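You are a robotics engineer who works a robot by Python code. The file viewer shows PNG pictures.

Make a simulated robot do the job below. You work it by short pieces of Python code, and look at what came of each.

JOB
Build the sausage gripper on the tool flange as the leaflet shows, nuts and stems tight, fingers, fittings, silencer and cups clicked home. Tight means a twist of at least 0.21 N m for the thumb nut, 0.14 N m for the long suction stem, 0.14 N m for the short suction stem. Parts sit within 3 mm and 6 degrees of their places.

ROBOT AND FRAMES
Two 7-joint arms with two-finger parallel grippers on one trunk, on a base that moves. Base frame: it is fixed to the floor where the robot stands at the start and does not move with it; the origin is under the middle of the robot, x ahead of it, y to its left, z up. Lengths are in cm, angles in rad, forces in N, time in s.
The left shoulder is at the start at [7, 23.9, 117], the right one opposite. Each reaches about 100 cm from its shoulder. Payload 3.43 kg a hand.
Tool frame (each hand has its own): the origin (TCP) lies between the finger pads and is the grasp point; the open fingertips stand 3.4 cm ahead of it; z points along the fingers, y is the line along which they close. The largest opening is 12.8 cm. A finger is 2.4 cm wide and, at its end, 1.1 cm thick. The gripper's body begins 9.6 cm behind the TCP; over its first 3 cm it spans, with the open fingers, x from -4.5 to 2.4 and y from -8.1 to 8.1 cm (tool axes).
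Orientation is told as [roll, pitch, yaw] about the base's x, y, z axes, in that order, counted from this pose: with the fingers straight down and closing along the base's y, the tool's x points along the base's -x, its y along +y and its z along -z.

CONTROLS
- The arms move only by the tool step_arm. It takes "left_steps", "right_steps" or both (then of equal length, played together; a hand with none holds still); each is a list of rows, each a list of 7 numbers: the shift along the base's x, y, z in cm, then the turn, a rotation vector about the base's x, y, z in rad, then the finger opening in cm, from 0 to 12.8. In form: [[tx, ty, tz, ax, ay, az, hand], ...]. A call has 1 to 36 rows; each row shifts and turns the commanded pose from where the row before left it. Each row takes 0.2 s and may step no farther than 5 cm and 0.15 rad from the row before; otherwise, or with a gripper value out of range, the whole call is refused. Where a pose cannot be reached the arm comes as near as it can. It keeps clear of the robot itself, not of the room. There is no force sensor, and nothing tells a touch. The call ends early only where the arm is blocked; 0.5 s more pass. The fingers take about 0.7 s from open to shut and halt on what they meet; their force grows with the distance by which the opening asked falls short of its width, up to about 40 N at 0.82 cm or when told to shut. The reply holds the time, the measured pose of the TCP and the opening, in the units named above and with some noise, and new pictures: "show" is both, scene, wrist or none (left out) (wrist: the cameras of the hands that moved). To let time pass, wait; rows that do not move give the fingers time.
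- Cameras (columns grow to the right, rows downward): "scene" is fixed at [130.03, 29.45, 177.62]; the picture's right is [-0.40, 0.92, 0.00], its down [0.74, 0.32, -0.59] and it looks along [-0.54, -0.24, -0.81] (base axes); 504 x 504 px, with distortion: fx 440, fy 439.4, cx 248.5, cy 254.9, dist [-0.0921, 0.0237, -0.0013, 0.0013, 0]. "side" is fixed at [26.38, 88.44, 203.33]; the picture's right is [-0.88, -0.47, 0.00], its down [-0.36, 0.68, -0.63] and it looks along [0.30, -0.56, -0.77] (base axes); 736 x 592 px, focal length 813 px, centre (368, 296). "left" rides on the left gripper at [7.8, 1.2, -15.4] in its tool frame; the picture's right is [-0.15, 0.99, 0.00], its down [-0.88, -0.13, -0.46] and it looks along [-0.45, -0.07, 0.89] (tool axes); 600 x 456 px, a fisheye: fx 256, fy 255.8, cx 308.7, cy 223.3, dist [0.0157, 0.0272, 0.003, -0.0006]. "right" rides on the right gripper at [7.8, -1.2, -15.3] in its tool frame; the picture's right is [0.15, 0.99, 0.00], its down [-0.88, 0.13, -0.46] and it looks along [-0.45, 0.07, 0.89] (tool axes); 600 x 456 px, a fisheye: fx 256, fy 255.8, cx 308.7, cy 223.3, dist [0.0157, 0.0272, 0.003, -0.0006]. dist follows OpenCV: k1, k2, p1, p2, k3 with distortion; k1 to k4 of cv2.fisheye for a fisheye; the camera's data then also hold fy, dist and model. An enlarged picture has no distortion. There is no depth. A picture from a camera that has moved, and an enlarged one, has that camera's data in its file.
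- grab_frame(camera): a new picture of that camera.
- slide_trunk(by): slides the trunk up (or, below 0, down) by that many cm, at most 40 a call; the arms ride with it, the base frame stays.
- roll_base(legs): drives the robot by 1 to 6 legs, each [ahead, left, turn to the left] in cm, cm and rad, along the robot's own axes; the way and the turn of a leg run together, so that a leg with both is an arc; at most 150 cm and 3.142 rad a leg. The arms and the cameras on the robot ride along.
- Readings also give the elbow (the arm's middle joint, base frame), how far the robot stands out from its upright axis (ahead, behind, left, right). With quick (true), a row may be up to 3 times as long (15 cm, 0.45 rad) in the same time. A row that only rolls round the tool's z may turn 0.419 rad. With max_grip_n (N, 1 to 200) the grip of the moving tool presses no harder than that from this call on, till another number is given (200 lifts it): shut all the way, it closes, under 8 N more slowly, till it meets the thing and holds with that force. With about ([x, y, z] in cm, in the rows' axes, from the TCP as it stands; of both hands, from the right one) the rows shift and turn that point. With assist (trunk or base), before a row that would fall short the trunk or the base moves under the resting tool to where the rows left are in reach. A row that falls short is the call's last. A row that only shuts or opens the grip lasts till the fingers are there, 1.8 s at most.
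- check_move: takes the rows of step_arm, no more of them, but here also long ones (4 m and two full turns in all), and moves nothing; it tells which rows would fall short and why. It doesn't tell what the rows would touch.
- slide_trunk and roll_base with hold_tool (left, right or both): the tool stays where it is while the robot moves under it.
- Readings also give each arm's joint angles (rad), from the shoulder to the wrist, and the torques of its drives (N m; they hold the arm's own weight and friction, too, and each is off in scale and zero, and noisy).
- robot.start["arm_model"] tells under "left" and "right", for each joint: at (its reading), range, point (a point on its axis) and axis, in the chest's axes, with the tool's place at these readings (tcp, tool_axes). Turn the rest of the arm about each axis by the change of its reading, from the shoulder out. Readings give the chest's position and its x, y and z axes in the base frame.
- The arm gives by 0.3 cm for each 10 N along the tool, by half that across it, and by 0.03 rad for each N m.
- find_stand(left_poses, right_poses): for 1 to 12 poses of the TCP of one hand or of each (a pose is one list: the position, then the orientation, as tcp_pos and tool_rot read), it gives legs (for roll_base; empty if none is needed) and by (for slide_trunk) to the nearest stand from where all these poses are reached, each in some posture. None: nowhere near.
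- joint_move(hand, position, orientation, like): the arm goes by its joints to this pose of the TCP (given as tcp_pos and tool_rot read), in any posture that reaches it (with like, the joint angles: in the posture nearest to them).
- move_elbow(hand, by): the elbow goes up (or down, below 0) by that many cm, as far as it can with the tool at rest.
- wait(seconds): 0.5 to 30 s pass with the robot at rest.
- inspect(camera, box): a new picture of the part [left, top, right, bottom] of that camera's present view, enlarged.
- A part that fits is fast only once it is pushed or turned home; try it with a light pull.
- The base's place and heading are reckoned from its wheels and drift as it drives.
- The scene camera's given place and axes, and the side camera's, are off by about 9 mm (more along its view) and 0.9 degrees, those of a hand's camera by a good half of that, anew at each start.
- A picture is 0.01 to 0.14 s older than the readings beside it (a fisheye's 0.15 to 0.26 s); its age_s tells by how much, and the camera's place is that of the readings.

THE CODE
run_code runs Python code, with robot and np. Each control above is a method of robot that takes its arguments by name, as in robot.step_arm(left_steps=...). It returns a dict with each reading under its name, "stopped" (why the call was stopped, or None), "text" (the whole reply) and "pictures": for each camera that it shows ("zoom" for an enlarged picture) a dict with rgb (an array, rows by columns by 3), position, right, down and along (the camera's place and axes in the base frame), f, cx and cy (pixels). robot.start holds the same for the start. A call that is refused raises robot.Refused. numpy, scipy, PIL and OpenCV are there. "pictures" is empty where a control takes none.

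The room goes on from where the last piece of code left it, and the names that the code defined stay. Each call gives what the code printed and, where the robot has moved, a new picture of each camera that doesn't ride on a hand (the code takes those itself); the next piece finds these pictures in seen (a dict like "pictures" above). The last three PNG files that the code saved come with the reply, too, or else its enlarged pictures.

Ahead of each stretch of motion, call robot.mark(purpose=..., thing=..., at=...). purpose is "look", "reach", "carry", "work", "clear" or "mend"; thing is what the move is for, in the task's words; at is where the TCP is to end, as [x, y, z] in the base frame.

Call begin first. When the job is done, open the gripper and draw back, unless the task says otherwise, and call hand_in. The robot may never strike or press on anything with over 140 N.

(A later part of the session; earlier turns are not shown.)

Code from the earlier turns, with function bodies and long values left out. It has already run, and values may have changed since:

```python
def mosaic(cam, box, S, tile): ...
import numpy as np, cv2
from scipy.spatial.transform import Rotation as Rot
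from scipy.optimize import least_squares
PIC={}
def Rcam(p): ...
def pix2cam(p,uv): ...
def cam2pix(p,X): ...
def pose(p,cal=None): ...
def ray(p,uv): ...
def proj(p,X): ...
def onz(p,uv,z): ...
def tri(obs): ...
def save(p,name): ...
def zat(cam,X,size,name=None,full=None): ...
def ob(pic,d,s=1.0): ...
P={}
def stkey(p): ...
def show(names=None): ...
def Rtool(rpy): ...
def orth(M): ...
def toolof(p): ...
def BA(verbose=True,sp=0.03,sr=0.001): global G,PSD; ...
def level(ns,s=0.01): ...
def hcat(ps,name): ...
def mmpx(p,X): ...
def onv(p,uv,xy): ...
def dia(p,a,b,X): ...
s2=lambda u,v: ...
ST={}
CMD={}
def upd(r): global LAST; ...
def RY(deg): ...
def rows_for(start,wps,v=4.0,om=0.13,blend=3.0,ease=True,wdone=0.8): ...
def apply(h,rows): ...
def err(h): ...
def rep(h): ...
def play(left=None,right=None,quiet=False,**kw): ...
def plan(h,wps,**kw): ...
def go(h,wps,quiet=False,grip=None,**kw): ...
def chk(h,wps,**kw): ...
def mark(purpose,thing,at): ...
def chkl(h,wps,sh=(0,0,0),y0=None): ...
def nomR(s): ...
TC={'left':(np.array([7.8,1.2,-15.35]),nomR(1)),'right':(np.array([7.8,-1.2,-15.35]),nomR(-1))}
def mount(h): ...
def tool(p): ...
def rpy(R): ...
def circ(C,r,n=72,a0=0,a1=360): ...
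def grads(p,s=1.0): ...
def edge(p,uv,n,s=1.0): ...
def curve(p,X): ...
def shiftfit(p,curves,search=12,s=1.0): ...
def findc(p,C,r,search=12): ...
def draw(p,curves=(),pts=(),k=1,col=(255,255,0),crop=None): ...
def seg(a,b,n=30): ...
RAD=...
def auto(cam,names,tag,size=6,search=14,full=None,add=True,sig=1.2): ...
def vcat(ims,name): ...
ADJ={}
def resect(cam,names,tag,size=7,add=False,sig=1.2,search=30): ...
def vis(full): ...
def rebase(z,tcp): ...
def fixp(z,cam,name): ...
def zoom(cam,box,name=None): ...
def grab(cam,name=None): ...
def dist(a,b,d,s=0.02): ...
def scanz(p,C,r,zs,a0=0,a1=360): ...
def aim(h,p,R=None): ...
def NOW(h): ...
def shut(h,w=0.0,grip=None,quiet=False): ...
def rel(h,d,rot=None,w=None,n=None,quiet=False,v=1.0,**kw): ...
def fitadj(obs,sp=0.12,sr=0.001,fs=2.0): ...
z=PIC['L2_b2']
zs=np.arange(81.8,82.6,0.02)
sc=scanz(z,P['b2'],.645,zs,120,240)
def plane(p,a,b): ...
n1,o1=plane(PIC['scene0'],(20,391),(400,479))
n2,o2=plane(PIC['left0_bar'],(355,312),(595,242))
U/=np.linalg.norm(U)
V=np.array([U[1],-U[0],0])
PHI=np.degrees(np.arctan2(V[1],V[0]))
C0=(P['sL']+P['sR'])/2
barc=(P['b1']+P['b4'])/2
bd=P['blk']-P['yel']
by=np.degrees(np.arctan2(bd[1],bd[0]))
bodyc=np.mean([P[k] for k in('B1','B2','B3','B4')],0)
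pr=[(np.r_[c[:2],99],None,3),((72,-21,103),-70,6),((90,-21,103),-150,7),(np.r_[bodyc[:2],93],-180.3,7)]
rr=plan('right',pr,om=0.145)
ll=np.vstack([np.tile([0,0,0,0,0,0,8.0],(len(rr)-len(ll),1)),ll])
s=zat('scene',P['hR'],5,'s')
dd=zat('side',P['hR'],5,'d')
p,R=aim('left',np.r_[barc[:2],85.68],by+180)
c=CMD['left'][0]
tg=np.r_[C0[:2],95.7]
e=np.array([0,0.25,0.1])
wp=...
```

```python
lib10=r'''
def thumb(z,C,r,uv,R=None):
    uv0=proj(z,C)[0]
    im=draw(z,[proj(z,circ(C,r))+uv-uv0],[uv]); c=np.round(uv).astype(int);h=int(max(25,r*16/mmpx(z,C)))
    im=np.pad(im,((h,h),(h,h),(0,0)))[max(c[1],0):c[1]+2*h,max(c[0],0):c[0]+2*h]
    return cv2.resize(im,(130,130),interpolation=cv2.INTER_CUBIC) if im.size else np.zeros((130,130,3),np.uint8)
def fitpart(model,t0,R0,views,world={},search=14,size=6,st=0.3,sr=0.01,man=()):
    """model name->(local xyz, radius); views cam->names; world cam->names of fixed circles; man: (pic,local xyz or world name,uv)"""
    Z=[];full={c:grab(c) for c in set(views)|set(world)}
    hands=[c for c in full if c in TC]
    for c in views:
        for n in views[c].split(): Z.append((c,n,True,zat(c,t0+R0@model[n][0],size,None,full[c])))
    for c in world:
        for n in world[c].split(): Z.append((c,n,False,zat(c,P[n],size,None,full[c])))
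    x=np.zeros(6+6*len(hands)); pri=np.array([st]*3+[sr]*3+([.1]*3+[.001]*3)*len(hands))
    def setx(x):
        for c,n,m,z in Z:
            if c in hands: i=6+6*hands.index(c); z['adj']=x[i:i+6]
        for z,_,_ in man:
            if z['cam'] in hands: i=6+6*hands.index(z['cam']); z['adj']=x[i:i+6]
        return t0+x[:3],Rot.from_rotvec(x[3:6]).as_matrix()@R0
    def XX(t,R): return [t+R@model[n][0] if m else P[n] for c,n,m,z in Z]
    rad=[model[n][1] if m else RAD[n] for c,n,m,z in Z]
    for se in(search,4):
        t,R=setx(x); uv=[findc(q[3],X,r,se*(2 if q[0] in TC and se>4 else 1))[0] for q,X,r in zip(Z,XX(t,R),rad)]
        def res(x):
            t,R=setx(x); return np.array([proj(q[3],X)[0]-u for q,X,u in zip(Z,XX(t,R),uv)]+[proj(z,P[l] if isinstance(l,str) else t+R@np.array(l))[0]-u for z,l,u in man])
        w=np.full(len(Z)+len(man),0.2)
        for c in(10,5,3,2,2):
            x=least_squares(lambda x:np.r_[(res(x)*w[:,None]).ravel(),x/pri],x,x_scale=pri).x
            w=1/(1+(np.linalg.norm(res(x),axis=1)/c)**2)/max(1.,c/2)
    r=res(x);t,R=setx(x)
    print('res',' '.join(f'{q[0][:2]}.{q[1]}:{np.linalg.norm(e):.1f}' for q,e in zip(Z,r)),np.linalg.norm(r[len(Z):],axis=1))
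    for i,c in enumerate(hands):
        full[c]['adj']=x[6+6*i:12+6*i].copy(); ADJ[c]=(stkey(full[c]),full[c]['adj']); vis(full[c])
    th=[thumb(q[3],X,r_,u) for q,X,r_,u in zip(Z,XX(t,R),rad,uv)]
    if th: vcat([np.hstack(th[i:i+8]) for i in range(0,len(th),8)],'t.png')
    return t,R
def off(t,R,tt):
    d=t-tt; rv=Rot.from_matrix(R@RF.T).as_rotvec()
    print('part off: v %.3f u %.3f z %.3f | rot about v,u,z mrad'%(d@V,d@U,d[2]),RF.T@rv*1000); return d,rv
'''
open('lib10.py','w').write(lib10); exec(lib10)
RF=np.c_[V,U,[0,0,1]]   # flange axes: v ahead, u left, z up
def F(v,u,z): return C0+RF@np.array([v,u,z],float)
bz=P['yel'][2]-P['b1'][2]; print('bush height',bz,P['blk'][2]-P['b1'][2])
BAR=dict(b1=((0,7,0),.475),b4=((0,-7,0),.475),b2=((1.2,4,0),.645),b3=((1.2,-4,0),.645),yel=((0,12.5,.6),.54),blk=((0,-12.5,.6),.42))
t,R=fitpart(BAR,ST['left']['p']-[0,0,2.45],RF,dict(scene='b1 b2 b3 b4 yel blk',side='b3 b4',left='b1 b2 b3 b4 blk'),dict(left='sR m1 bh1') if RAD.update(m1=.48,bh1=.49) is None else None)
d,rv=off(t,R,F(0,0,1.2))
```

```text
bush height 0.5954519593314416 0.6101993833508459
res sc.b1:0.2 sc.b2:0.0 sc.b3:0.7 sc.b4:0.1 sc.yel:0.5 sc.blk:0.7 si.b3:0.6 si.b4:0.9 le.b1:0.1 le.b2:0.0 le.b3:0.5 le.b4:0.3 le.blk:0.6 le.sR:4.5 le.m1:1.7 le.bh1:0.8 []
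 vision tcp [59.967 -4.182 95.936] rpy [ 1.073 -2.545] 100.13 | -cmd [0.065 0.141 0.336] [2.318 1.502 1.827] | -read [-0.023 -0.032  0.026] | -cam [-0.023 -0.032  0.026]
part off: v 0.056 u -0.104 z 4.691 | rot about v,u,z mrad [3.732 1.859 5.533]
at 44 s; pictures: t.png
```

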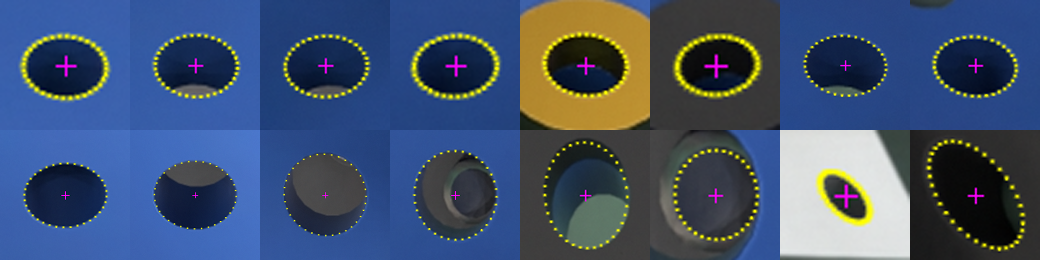

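```python
mark('carry','bar',np.r_[C0[:2],91.2])
play(left=[np.r_[-d[0],-d[1],-0.4,-rv,0],[0,0,-0.5,0,0,0,0],[0,0,-0.8,0,0,0,0],[0,0,-0.9,0,0,0,0],[0,0,-0.7,0,0,0,0]])
t,R=fitpart(BAR,ST['left']['p']-[0,0,2.45],RF,dict(scene='b2 b3 yel blk',side='b3',left='b2 b3 blk'),dict(left='sR sL m1',))
d,rv=off(t,R,F(0,0,1.2))
```

```text
left p [59.95 -4.   92.51] rpy [0.002 0.005] 99.64 w 5.59 | err [0.121 0.231 0.21 ] [-1.905  3.601 -1.223] | q [ 1.69  0.2  -1.71  2.03 -1.52  1.41  0.42] tau [25.99  1.61  8.79 -1.96 -0.34 -0.06  0.1 ]
res sc.b2:0.7 sc.b3:1.0 sc.yel:0.7 sc.blk:0.6 si.b3:1.3 le.b2:0.6 le.b3:0.7 le.blk:1.0 le.sR:0.9 le.sL:4.0 le.m1:4.9 []
 vision tcp [59.869 -3.964 92.541] rpy [1.349 3.616] 99.64 | -cmd [0.04  0.267 0.241] [-0.431  3.192 -1.137] | -read [-0.081  0.036  0.031] | -cam [-0.081  0.036  0.031]
part off: v 0.001 u 0.103 z 1.302 | rot about v,u,z mrad [-3.606  0.108 -3.923]
at 46 s; pictures: scene, side, t.png
```

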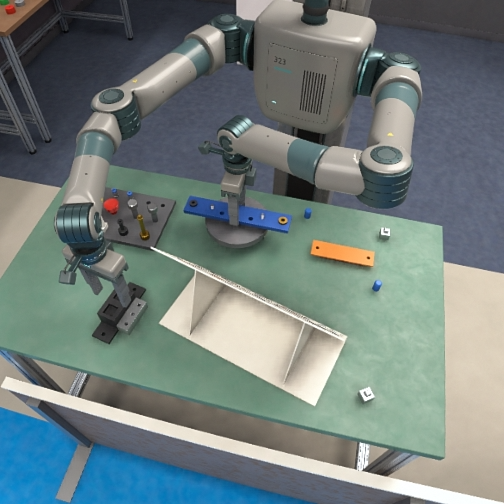

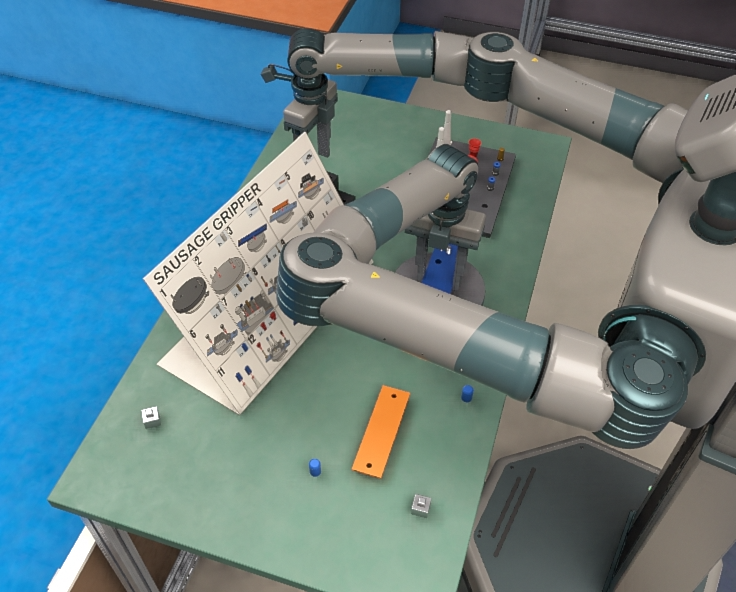

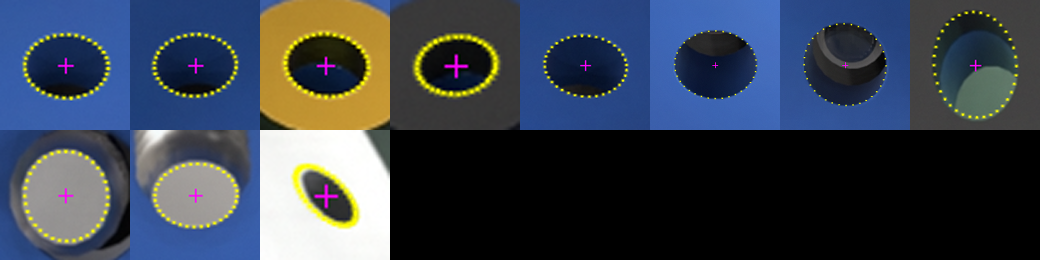

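```python
play(left=[np.r_[-0.6*d[0],-0.6*d[1],-0.2,-rv*0.4,0],[0,0,-0.4,0,0,0,0],[0,0,-0.45,0,0,0,0],[0,0,-0.3,0,0,0,0]])
t,R=fitpart(BAR,ST['left']['p']-[0,0,2.45],RF,dict(scene='b2 b3 yel blk',side='b3',left='b2 b3 blk'),dict(left='sR sL',))
d,rv=off(t,R,F(0,0,1.2))
save(zat('scene',C0,32),'a.png')
```

```text
left p [59.92 -4.12 91.17] rpy [0.002 0.004] 99.64 w 5.59 | err [0.081 0.172 0.22 ] [-2.35   3.561 -2.788] | q [ 1.67  0.2  -1.72  2.03 -1.55  1.41  0.42] tau [26.31  2.94  8.69 -1.07 -0.45 -0.39  0.16]
res sc.b2:0.4 sc.b3:0.4 sc.yel:0.7 sc.blk:1.1 si.b3:0.4 le.b2:0.1 le.b3:0.7 le.blk:0.2 le.sR:0.6 le.sL:4.8 []
 vision tcp [59.873 -3.981 91.245] rpy [1.968 3.144] 99.6 | -cmd [0.034 0.311 0.295] [-1.5    3.674 -3.367] | -read [-0.047  0.139  0.075] | -cam [-0.047  0.139  0.075]
part off: v -0.004 u 0.079 z 0.026 | rot about v,u,z mrad [-2.942  0.529 -4.09 ]
at 47 s; pictures: scene, side, t.png, a.png
```

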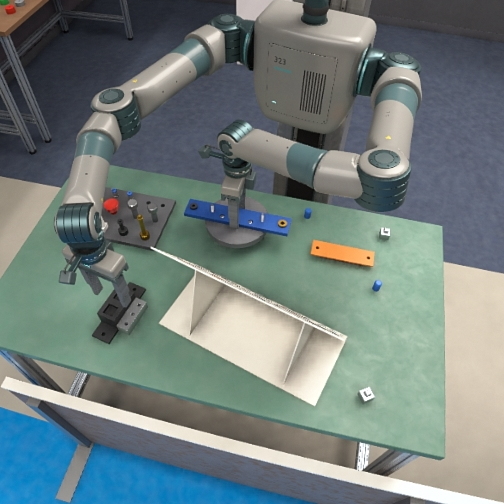

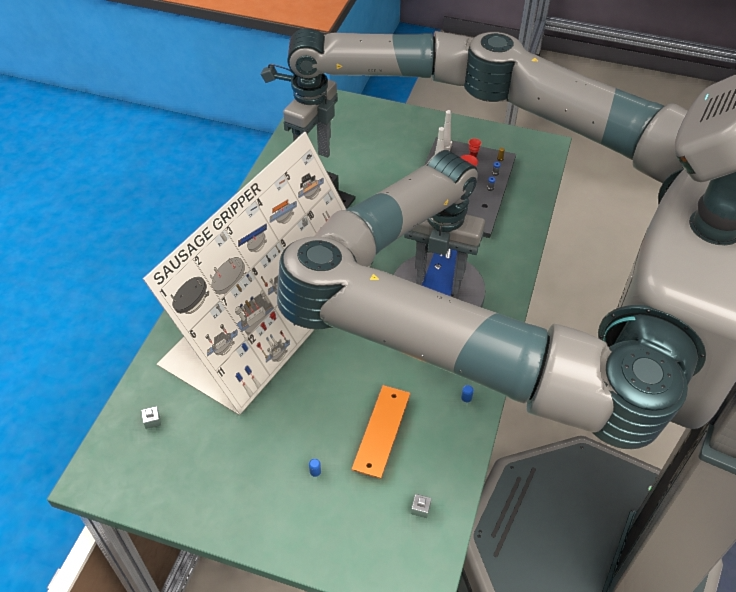

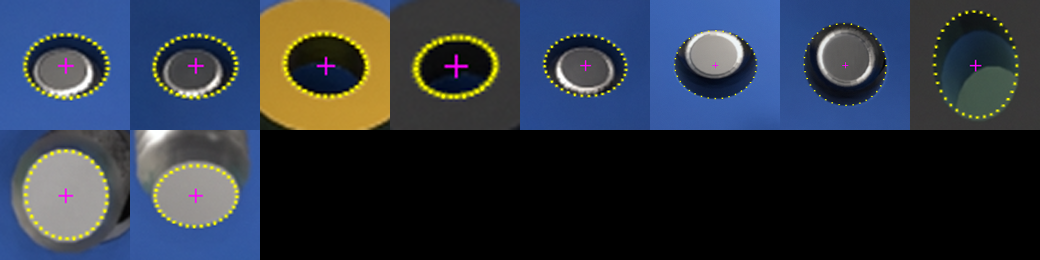

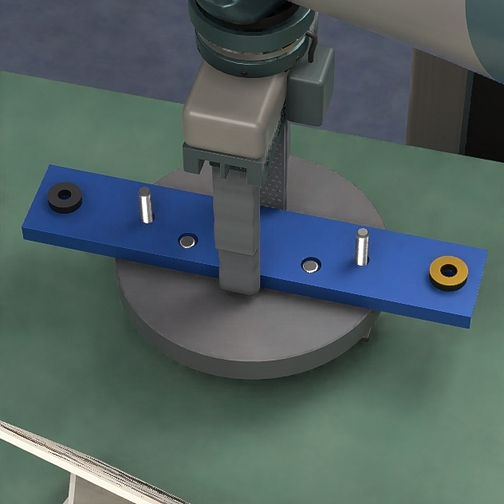

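```python
gc=(P['g1']+P['g2'])/2; gd=P['g2']-P['g1']; gy=np.degrees(np.arctan2(gd[1],gd[0]));print(gc,gy)
c=CMD['left'][0]; mark('clear','bar',c+[0,0,6])
tg=np.r_[gc[:2],86.3]; e=np.array([0.04,0.25,0.2])
wp=[(c+[0,0,6.5],None,7),(np.r_[tg[:2]+[0.5,-3],95]-e,gy,7),(tg-e,gy,6.6)]
print(chk('left',wp))
shut('left',7,quiet=True); mark('reach','gasket',tg); go('left',wp)
a=resect('left','g1 g2 sL','L5'); print(tg)
z=PIC['L1_g1']; zs=np.arange(82.9,83.5,0.02); sc=scanz(z,P['g1'],.47,zs,140,220); print('gasket bottom',zs[sc.argmax()],sc.max(),P['g1'])
hcat([grab('left'),zat('scene',gc,20)],'a.png');save(a,'b.png')
```

```text
[56.157 25.737 83.575] 100.02918986935967
every row is in reach
left p [55.98 25.68 86.44] rpy [ 0.005 -0.001] 100.04 w 6.67 | err [-0.137  0.193  0.34 ] [0.114 5.098 0.164] | q [ 1.57  0.99 -1.82  2.41 -1.76  1.41  0.04] tau [16.62  0.69  6.27  0.65 -0.29 -0.29  0.13]
L5 adj [ 0.084 -0.011  0.016 -0.012 -0.064  0.185] res {'g1': 7.8, 'g2': 7.5, 'sL': 0.0}
 vision tcp [55.897 25.675 86.421] rpy [ 4.106 -1.405] 100.14 | -cmd [-0.22   0.188  0.321] [0.665 4.288 1.973] | -read [-0.083 -0.005 -0.019] | -cam [-0.083 -0.005 -0.019]
[56.157 25.737 86.3  ]
gasket bottom 83.21999999999994 30.698004068929816 [57.376 18.843 83.574]
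at 52 s; pictures: scene, side, a.png, b.png
```

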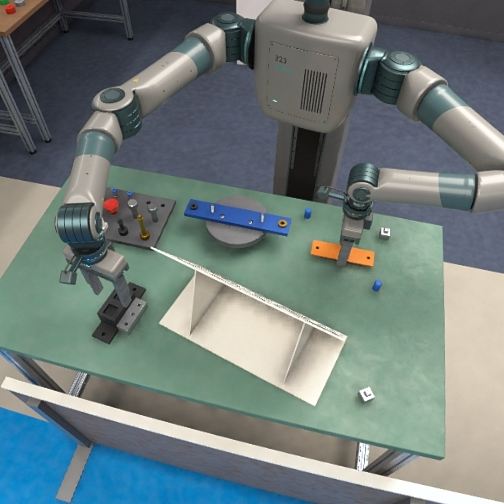

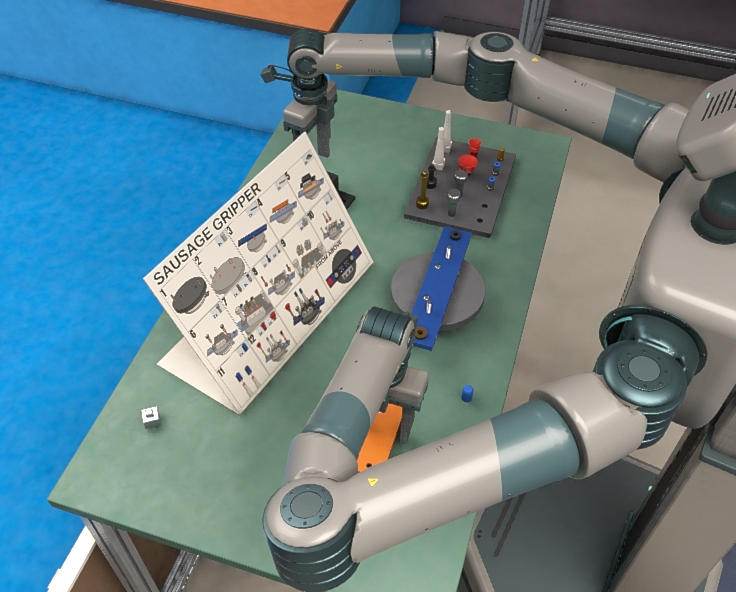

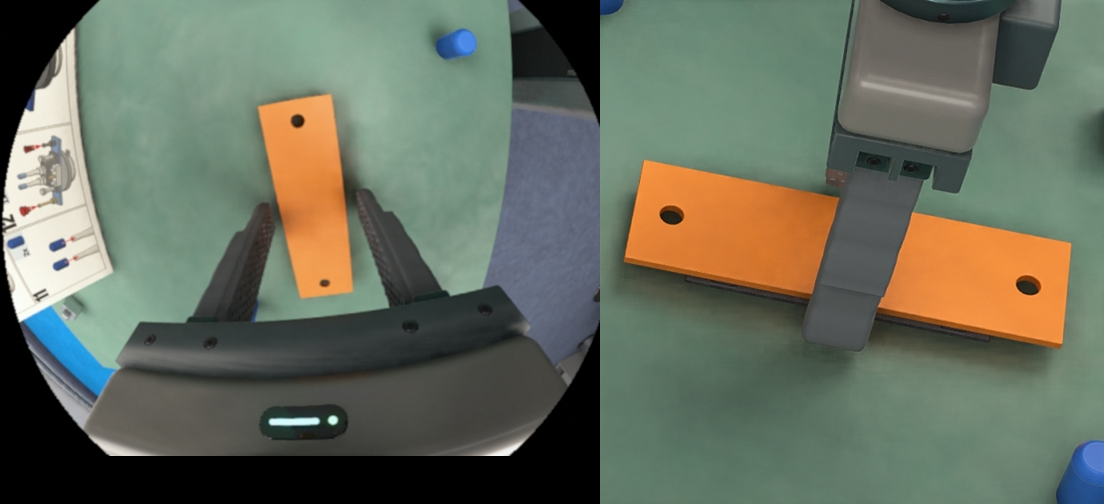

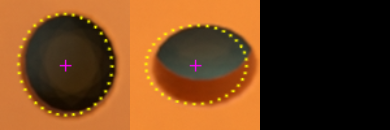

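```python
a=resect('left','g1 g2','L5'); zat('left',P['tipA'],6,'L5_tipA')
p,R=aim('left',np.r_[gc[:2],86.2])
go('left',[(p,None,5.9)],quiet=True); shut('left',0,grip=15)
c=CMD['left'][0]; tg=np.r_[C0[:2],95.0]
mark('carry','gasket',tg)
e=np.array([0.05,0.22,0.28])
wp=[(np.r_[c[:2],96],None,None),(np.r_[tg[:2],98]-e,None,None),(tg-e,None,None)]
go('left',wp,v=3.5,blend=3)
GAS=dict(g1=((0,-7,0),.47),g2=((0,7,0),.47))
t,R=fitpart(GAS,ST['left']['p']-[0,0,2.65],RF,dict(scene='g1 g2',side='g1',left='g1 g2'),dict(left='sR m1',))
d,rv=off(t,R,F(0,0,1.5))
hcat([grab('left'),zat('scene',tg-[0,0,5],22)],'a.png')
```

```text
L5 adj [-0.057 -0.01   0.07   0.024 -0.28   0.39 ] res {'g1': 1.0, 'g2': 1.8}
 vision tcp [56.041 25.705 86.373] rpy [ 4.013 -1.355] 100.13 | -cmd [-0.076  0.218  0.273] [0.631 4.188 1.691] | -read [ 0.061  0.025 -0.067] | -cam [ 0.061  0.025 -0.067]
left p [56.2  25.73 86.09] rpy [ 0.003 -0.004] 99.98 w 4.92 | err [-0.033  0.211  0.163] [ 3.418  3.649 -0.833] | q [ 1.58  0.99 -1.83  2.41 -1.76  1.4   0.04] tau [15.95  1.56  6.25  0.92 -0.15 -0.19  0.02]
left p [59.88 -4.09 94.96] rpy [-0.002 -0.001] 100.04 w 4.92 | err [0.028 0.204 0.24 ] [ 1.333 -1.795  0.16 ] | q [ 1.72  0.2  -1.68  2.03 -1.48  1.44  0.42] tau [24.52  2.61  7.34 -1.48 -0.24 -0.13  0.1 ]
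res sc.g1:0.2 sc.g2:0.5 si.g1:0.6 le.g1:0.3 le.g2:0.1 le.sR:3.0 le.m1:1.6 []
 vision tcp [59.771 -4.029 94.97 ] rpy [-1.862 -2.26 ] 100.1 | -cmd [-0.081  0.265  0.25 ] [ 2.55  -1.438  1.205] | -read [-0.109  0.061  0.01 ] | -cam [-0.109  0.061  0.01 ]
part off: v -0.101 u 0.063 z 3.361 | rot about v,u,z mrad [-1.006 -0.     2.087]
at 60 s; pictures: scene, side, t.png, a.png
```

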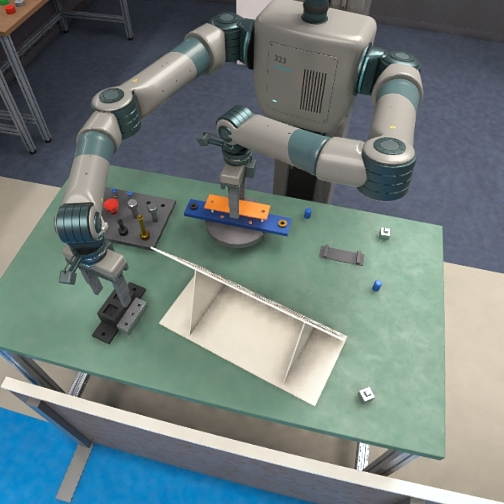

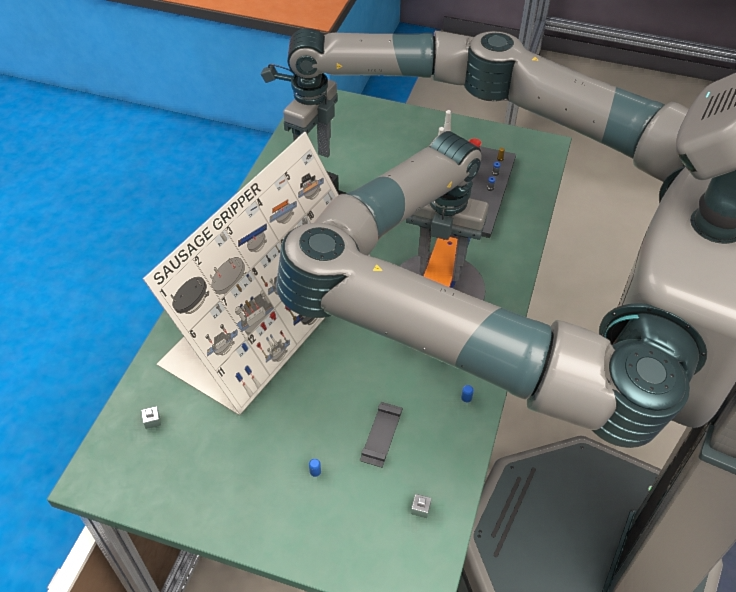

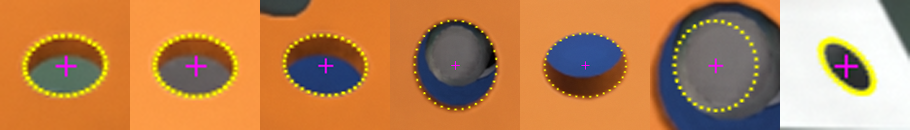

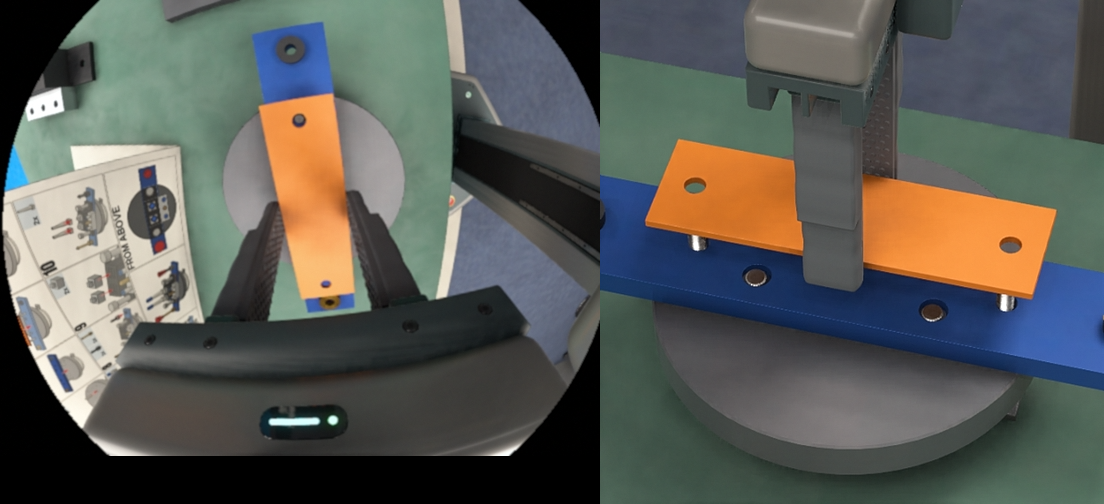

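```python
mark('carry','gasket',np.r_[C0[:2],92.2])
play(left=[np.r_[-d[0],-d[1]*0.8,-0.3,0,0,0,0],[0,0,-0.5,0,0,0,0],[0,0,-0.8,0,0,0,0],[0,0,-0.8,0,0,0,0],[0,0,-0.33,0,0,0,0]])
hcat([grab('left'),zat('scene',C0+[0,0,2],22)],'a.png')
```

```text
left p [60.06 -4.13 92.2 ] rpy [ 0.001 -0.004] 100.15 w 4.92 | err [0.097 0.199 0.21 ] [3.763 1.685 2.163] | q [ 1.7   0.19 -1.72  2.02 -1.52  1.4   0.42] tau [23.59  1.11  8.12 -0.97 -0.21 -0.15  0.13]
at 62 s; pictures: scene, side, a.png
```

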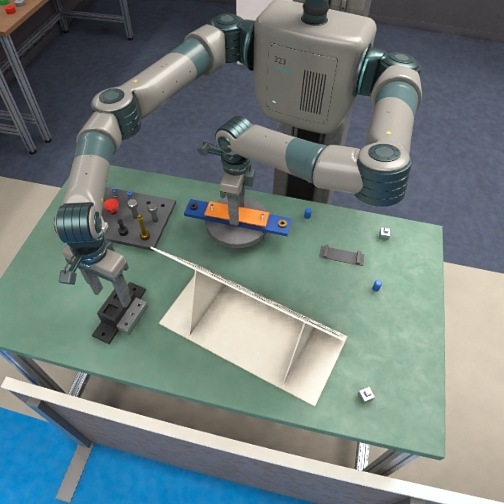

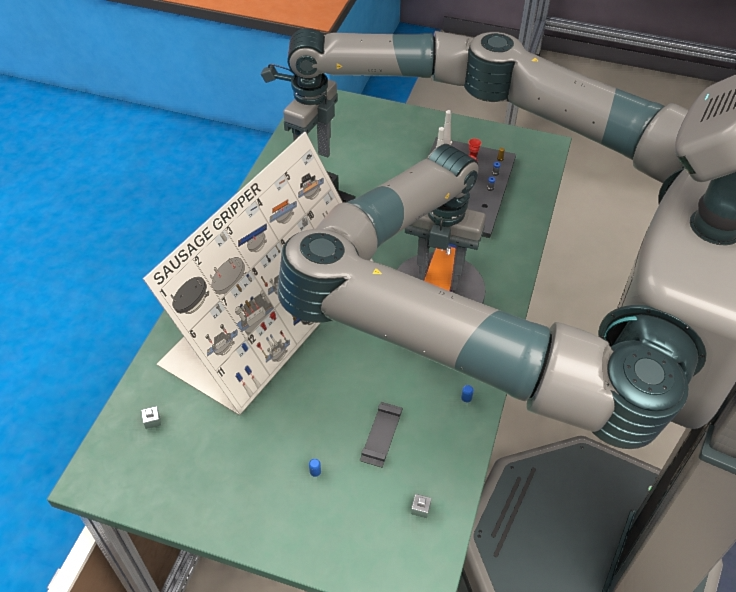

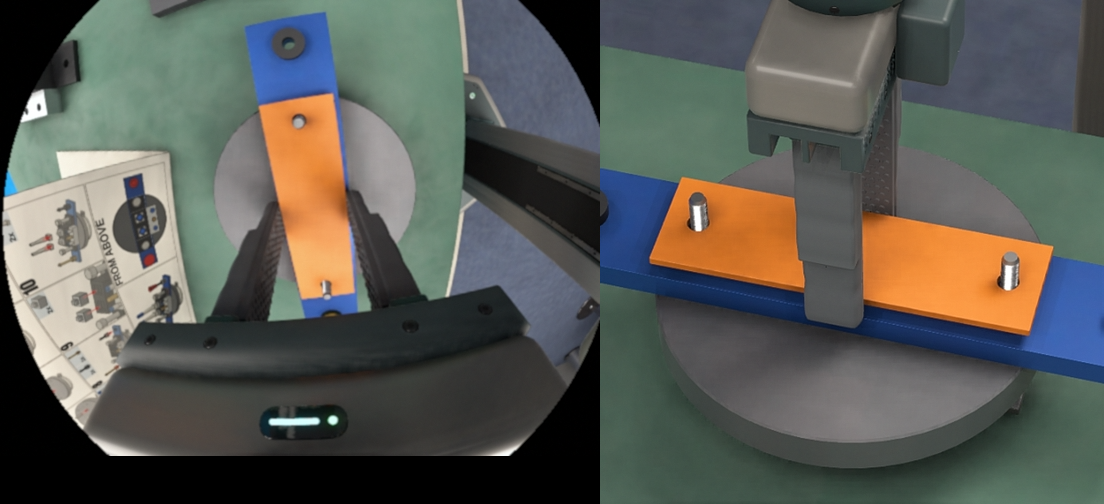

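```python
hcat([zat('right',bodyc,13,'R9_body'),PIC['L3_jawB']],'a.png')
hcat([zat('right',bodyc+[7,0,-4],6,'R9_ear'),zat('side',P['jawB'],4,'D9_jawB'),zat('scene',P['jawB'],4,'S9_jawB')],'b.png')
```

```text
at 62 s; pictures: a.png, b.png
```

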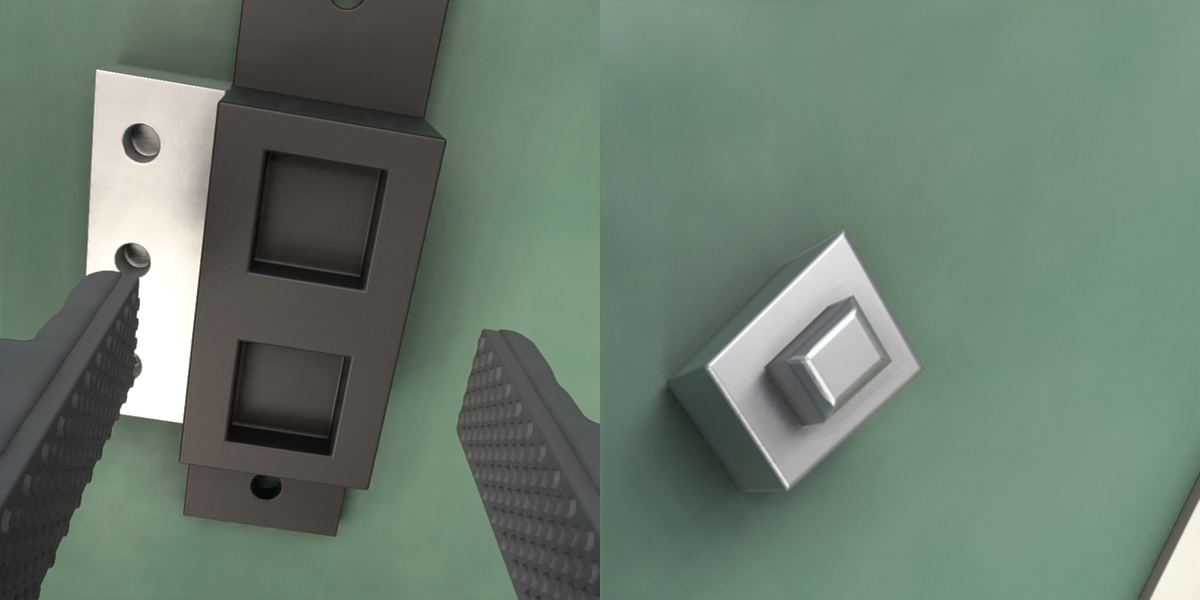

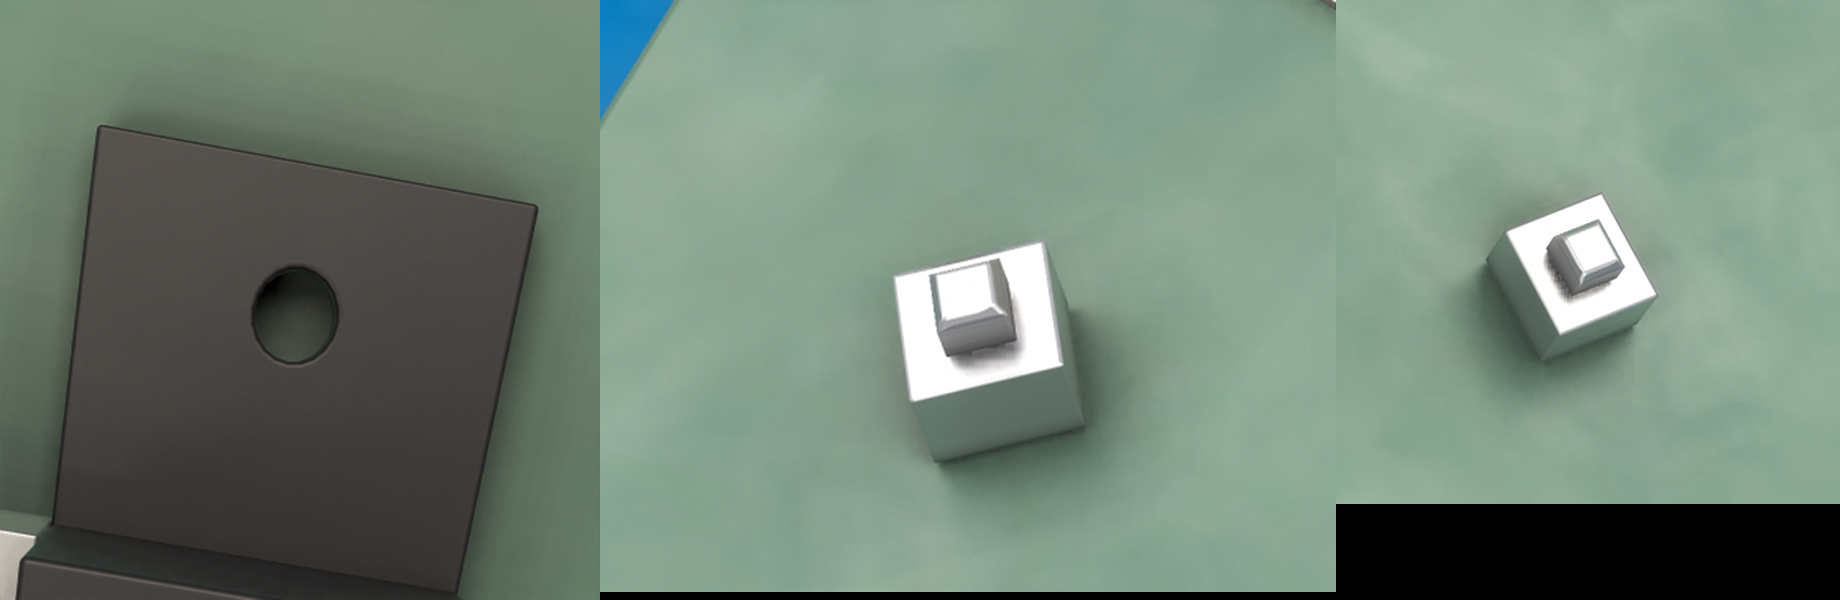

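```python
def quad(obs,z0):
    Q=[onz(PIC[p],uv,z0) for p,uv in obs]; out=[]
    for i in range(4):
        o=[(obs[0][0],obs[0][1][i])]+[(p,uv[np.linalg.norm(q-Q[0][i],axis=1).argmin()]) for (p,uv),q in zip(obs[1:],Q[1:])]
        X,e=tri(o);out.append(X)
    out=np.array(out);E=np.roll(out,-1,0)-out
    ang=np.degrees(np.angle(np.mean(np.exp(4j*np.arctan2(E[:,1],E[:,0]))))/4)
    print('centre',out.mean(0),'z',out[:,2],'sides',np.linalg.norm(E,axis=1),'dirs',np.degrees(np.arctan2(E[:,1],E[:,0])),'yaw',ang); return out,ang
JB,jby=quad([('D9_jawB',[(293,276),(444,241),(461,366),(312,402)]),('S9_jawB',[(171,232),(266,194),(321,294),(225,333)]),('L3_jawB',[(106,366),(243,232),(324,369),(187,490)])],84.3)
print('bottom',onv('D9_jawB',(336,462),JB[3]),onv('D9_jawB',(484,427),JB[2]),P['jawB'])
print('boss',onz(PIC['D9_jawB'],[(346,355),(416,340)],JB[:,2].mean()),onz(PIC['L3_jawB'],[(165,367),(205,425)],JB[:,2].mean()))
ob('R9_body',dict(B3=(217,101),B4=(446,139),B1=(367,489),B2=(179,462),pk4=(263,150),pk3=(388,170),pk2=(225,441),pk1=(333,457),pk5=(247,272),pk6=(365,290),pk7=(239,340),pk8=(352,356),m3=(141.5,142.5),m2=(132.5,260),M2=(96,69),bh1=(266,486),E1=(336,535),E2=(183,515)),1.5)
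ob('R9_ear',dict(bh2=(295,315),E3=(99,126),E4=(538,206)),2)
ob('scene0_body',dict(bh2=s2(300,797),E3=s2(364,907),E4=s2(150,814),m2=s2(667,549),m3=s2(587,667),M2=s2(598,753),pk5=s2(487,467),pk6=s2(371,416),pk7=s2(540,401),pk8=s2(422,350)),0.7)
level('B1 B2 B3 B4 pk1 pk2 pk3 pk4 pk5 pk6 pk7 pk8',0.02);level('E1 E2 E3 E4 bh1 bh2',0.02);level('m1 m2 m3 M1 M2',0.02)
BA(sp=0.08,sr=0.001)
bc=(P['bh1']+P['bh2'])/2; bu=P['bh2']-P['bh1'];bu[2]=0;print(np.linalg.norm(bu));bu/=np.linalg.norm(bu);bv=np.array([bu[1],-bu[0],0]);RB=np.c_[bv,bu,[0,0,1]];bc[2]=82.06
for n in 'B1 B2 B3 B4 pk1 pk2 pk3 pk4 pk5 pk6 pk7 pk8 E1 E2 E3 E4 m1 m2 m3 M1 M2'.split(): print(n,RB.T@(P[n]-bc))
print(bc,np.degrees(np.arctan2(bu[1],bu[0])));show('hR hL sR sL'); vis(PIC['R9_body'])
```

```text
centre [91.911 42.014 84.26 ] z [84.292 84.273 84.235 84.238] sides [2.547 2.559 2.528 2.541] dirs [-135.321  134.303   44.276  -45.271] yaw 44.49648883009007
bottom [82.211 -0.014] [82.189 -0.015] [91.911 41.949 85.121]
boss [[91.964 42.817 84.26 ]
 [91.094 42.016 84.26 ]] [[91.926 42.823 84.26 ]
 [91.089 41.953 84.26 ]]
rms 0.4 n 223 station rms [0.033 0.07  0.051 0.641 0.515 0.712] G [1.185 0.099 3.395] [0.011 0.02  0.079]
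scene [-0.43   0.36  -2.398 -1.219  8.961 -7.284] +- [0.177 0.175 0.13  1.465 1.501 0.996]
side [ 0.371  0.047 -0.067  1.29   2.118 -3.527] +- [0.239 0.209 0.162 1.314 1.544 1.103]
left [ -0.213  -0.418   0.222   2.857 -15.736   2.935] +- [0.035 0.054 0.092 1.823 1.432 1.158]
right [-0.039  0.647  1.641 -6.767 -7.967 -5.969] +- [0.034 0.055 0.092 2.04  1.475 1.115]
13.975458663139458
B1 [ 2.466 -4.375  4.961]
B2 [-2.441 -4.351  4.974]
B3 [-2.479  4.36   4.968]
B4 [2.463 4.369 4.963]
pk1 [ 1.402 -3.565  4.968]
pk2 [-1.376 -3.546  4.973]
pk3 [1.386 3.549 4.97 ]
pk4 [-1.366  3.539  4.97 ]
pk5 [-1.355  0.837  4.973]
pk6 [1.389 0.833 4.969]
pk7 [-1.398 -0.845  4.962]
pk8 [ 1.367 -0.832  4.965]
E1 [ 2.484 -8.47   0.767]
E2 [-2.491 -8.476  0.776]
E3 [-2.476  8.432  0.774]
E4 [2.471 8.477 0.769]
m1 [-4.358 -2.915  2.599]
m2 [-4.384  0.021  2.598]
m3 [-4.392  2.891  2.597]
M1 [-5.564 -4.333  2.602]
M2 [-5.601  4.358  2.592]
[ 95.996 -20.011  82.06 ] -0.4645357529231274
hR [61.809 -7.811 87.52 ] [0.043 0.04  0.1  ]
hL [60.414  0.064 87.519] [0.043 0.041 0.1  ]
sR [ 61.147 -10.963  91.314] [0.044 0.042 0.102]
sL [58.711  2.804 91.311] [0.044 0.043 0.102]
 vision tcp [ 95.925 -20.132  92.947] rpy [-4.544 -0.51 ] 179.93 | -cmd [-0.044 -0.106 -0.053] [4.545 0.495 3.966] | -read [-0.055  0.008 -0.003] | -cam [-0.055  0.008 -0.003]
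at 62 s; pictures: none, as the robot has not moved
```

```python
U=(P['hL']-P['hR']+P['sL']-P['sR']);U[2]=0;U/=np.linalg.norm(U);V=np.array([U[1],-U[0],0]);PHI=np.degrees(np.arctan2(V[1],V[0]));C0=(P['sL']+P['sR'])/2;C0[2]=P['hL'][2];RF=np.c_[V,U,[0,0,1]]
JB,jby=quad([('D9_jawB',[(293,276),(444,241),(461,366),(312,402)]),('S9_jawB',[(171,232),(266,194),(321,294),(225,333)]),('L3_jawB',[(106,366),(243,232),(324,369),(187,490)])],84.3)
jb=JB.mean(0)
c=CMD['left'][0]
wl=[(np.r_[c[:2],99],None,6.2),((68,36,101),170,5),((86,45,98),215,4.5),(np.r_[jb[:2]-[0,0.25],92],jby+180,4.5)]
print(chk('left',wl+[(np.r_[jb[:2],86],None,4.5)]))
t,Rv=tool('R9_body'); tg=np.r_[bc[:2],88.5]; byaw=np.degrees(np.arctan2(bu[1],bu[0]))-180
p=tg-(t-CMD['right'][0]); R=CMD['right'][1]@Rv.T@RY(byaw)
mark('clear','gasket',c+[0,0,7]); shut('left',6.2,quiet=True)
ll=plan('left',wl,om=0.14); rr=plan('right',[(p,R,6.4)],v=1.2)
rr=np.vstack([np.tile([0,0,0,0,0,0,7.0],(len(ll)-len(rr),1)),rr])
mark('reach','gripper body (right hand) and far jaw (left hand)',tg)
play(left=ll,right=rr)
RAD.update(bh2=.49,m2=.48,m3=.48)
a=resect('right','bh2 m3 bh1','R10');print(tg)
hcat([grab('right'),zat('scene',C0+[0,0,2],22),zat('side',C0+[0,0,2],22)],'a.png');save(a,'b.png')
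```

```text
centre [91.927 42.012 84.253] z [84.284 84.266 84.23  84.231] sides [2.547 2.559 2.528 2.542] dirs [-135.323  134.314   44.276  -45.258] yaw 44.5022554044091
every row is in reach
left p [91.7  42.16 92.2 ] rpy [ 0.    -0.003] -135.28 w 4.51 | err [-0.227  0.398  0.2  ] [-2.107  2.136  3.882] | q [ 1.65  0.65 -1.79  0.92 -1.41  1.47  1.03] tau [29.77 -0.1   5.04 -1.73 -0.26 -0.18  0.15]
right p [ 95.92 -19.79  88.58] rpy [-0.002 -0.001] 179.51 w 6.47 | err [-0.12   0.115  0.027] [6.556 1.473 3.478] | q [ 1.51  0.27 -1.56  0.74 -1.61  1.52  0.48] tau [33.16 -0.49  8.17  0.55  0.05  0.29  0.09]
R10 adj [ 0.095 -0.117 -0.037  0.349  0.268 -0.218] res {'bh2': 0.7, 'm3': 1.8, 'bh1': 0.6}
 vision tcp [ 96.058 -19.871  88.557] rpy [ 0.682 -2.189] 179.47 | -cmd [0.018 0.034 0.003] [3.887 2.688 2.809] | -read [ 0.138 -0.081 -0.023] | -cam [ 0.138 -0.081 -0.023]
[ 95.996 -20.011  88.5  ]
at 69 s; pictures: scene, side, a.png, b.png
```

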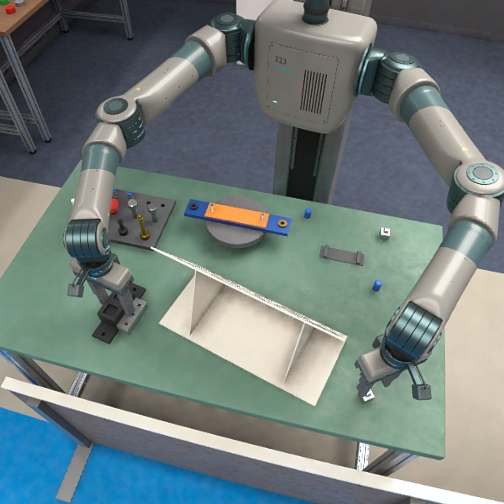

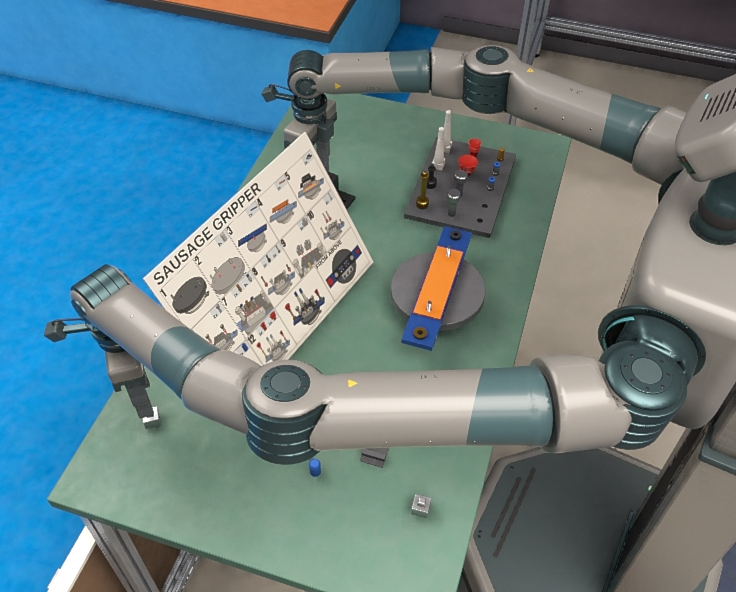

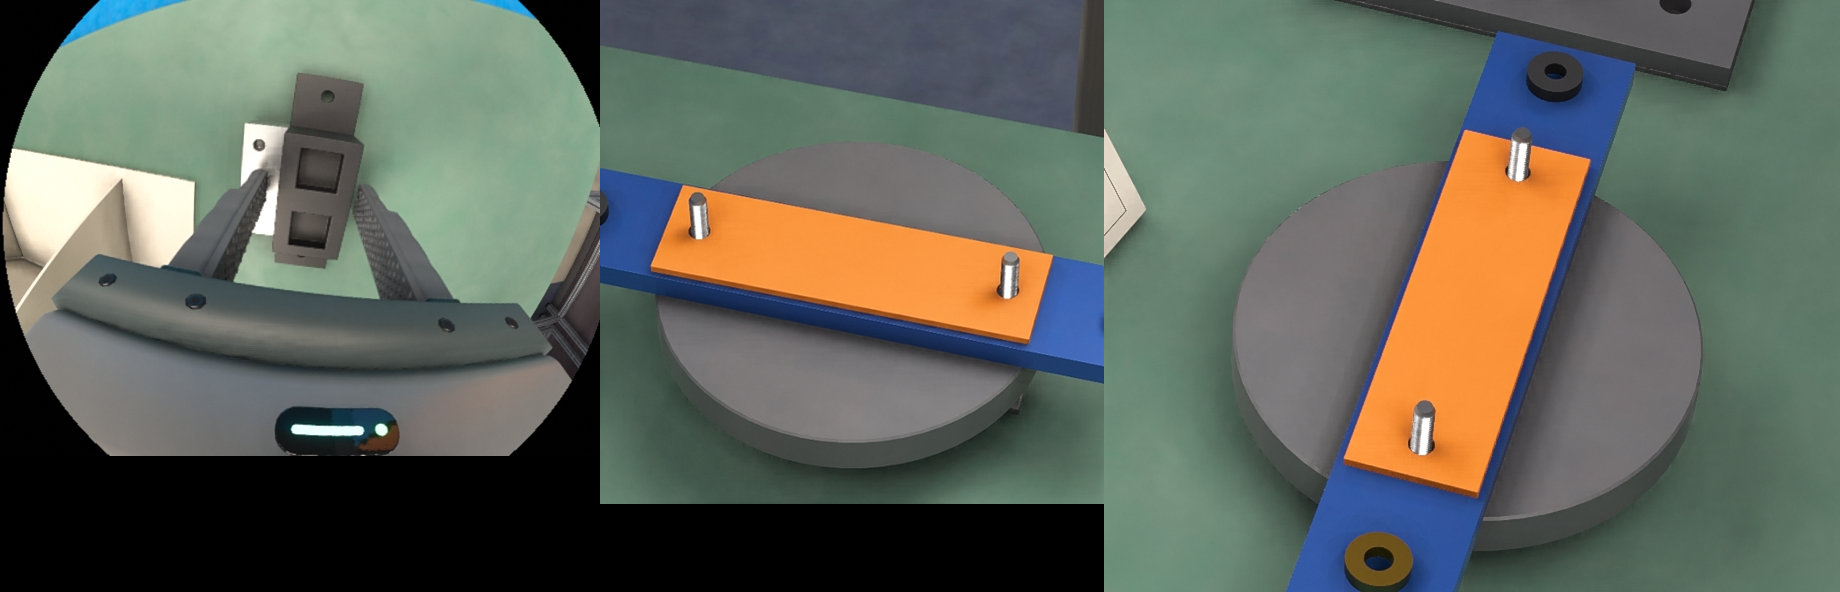

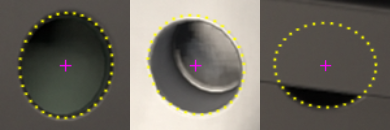

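```python
p,R=aim('right',np.r_[bc[:2],88.35])
go('right',[(p,None,5.8)],quiet=True); shut('right',0,grip=40)
c=CMD['right'][0]; tg=np.r_[C0[:2],98.2]
mark('carry','gripper body',tg)
wp=[(c+[0,-0.5,9],None,None),((88,-21,102.5),-178,None),((70,-18,102.5),-135,None),(np.r_[tg[:2],101],PHI-90,None),(tg,PHI-90,None)]
print(chk('right',wp)); go('right',wp,v=3.5,om=0.12,blend=3)
BODY=dict(bh1=((0,-7,.77),.49),bh2=((0,7,.77),.49),m1=((-4.38,-2.9,2.6),.48),m2=((-4.38,0,2.6),.48),m3=((-4.38,2.9,2.6),.48))
hcat([grab('right'),zat('scene',tg-[0,0,5],22),zat('side',tg-[0,0,5],22)],'a.png')
```

```text
right p [ 95.95 -19.9   88.44] rpy [-0.001 -0.003] 179.51 w 5.0 | err [-0.028  0.145  0.093] [5.576 3.483 3.473] | q [ 1.5   0.27 -1.56  0.74 -1.61  1.52  0.48] tau [32.61 -0.99  8.81  0.13  0.14  0.12  0.22]
every row is in reach
right p [59.79 -4.11 98.28] rpy [-0.005 -0.001] -80.04 w 5.0 | err [-0.139 -0.03   0.08 ] [-1.853  4.75  -1.4  ] | q [ 1.61  0.4  -1.46  2.16 -1.47  1.66  0.02] tau [26.52 -0.77 13.17 -1.48  0.18  0.36  0.06]
at 76 s; pictures: scene, side, a.png
```

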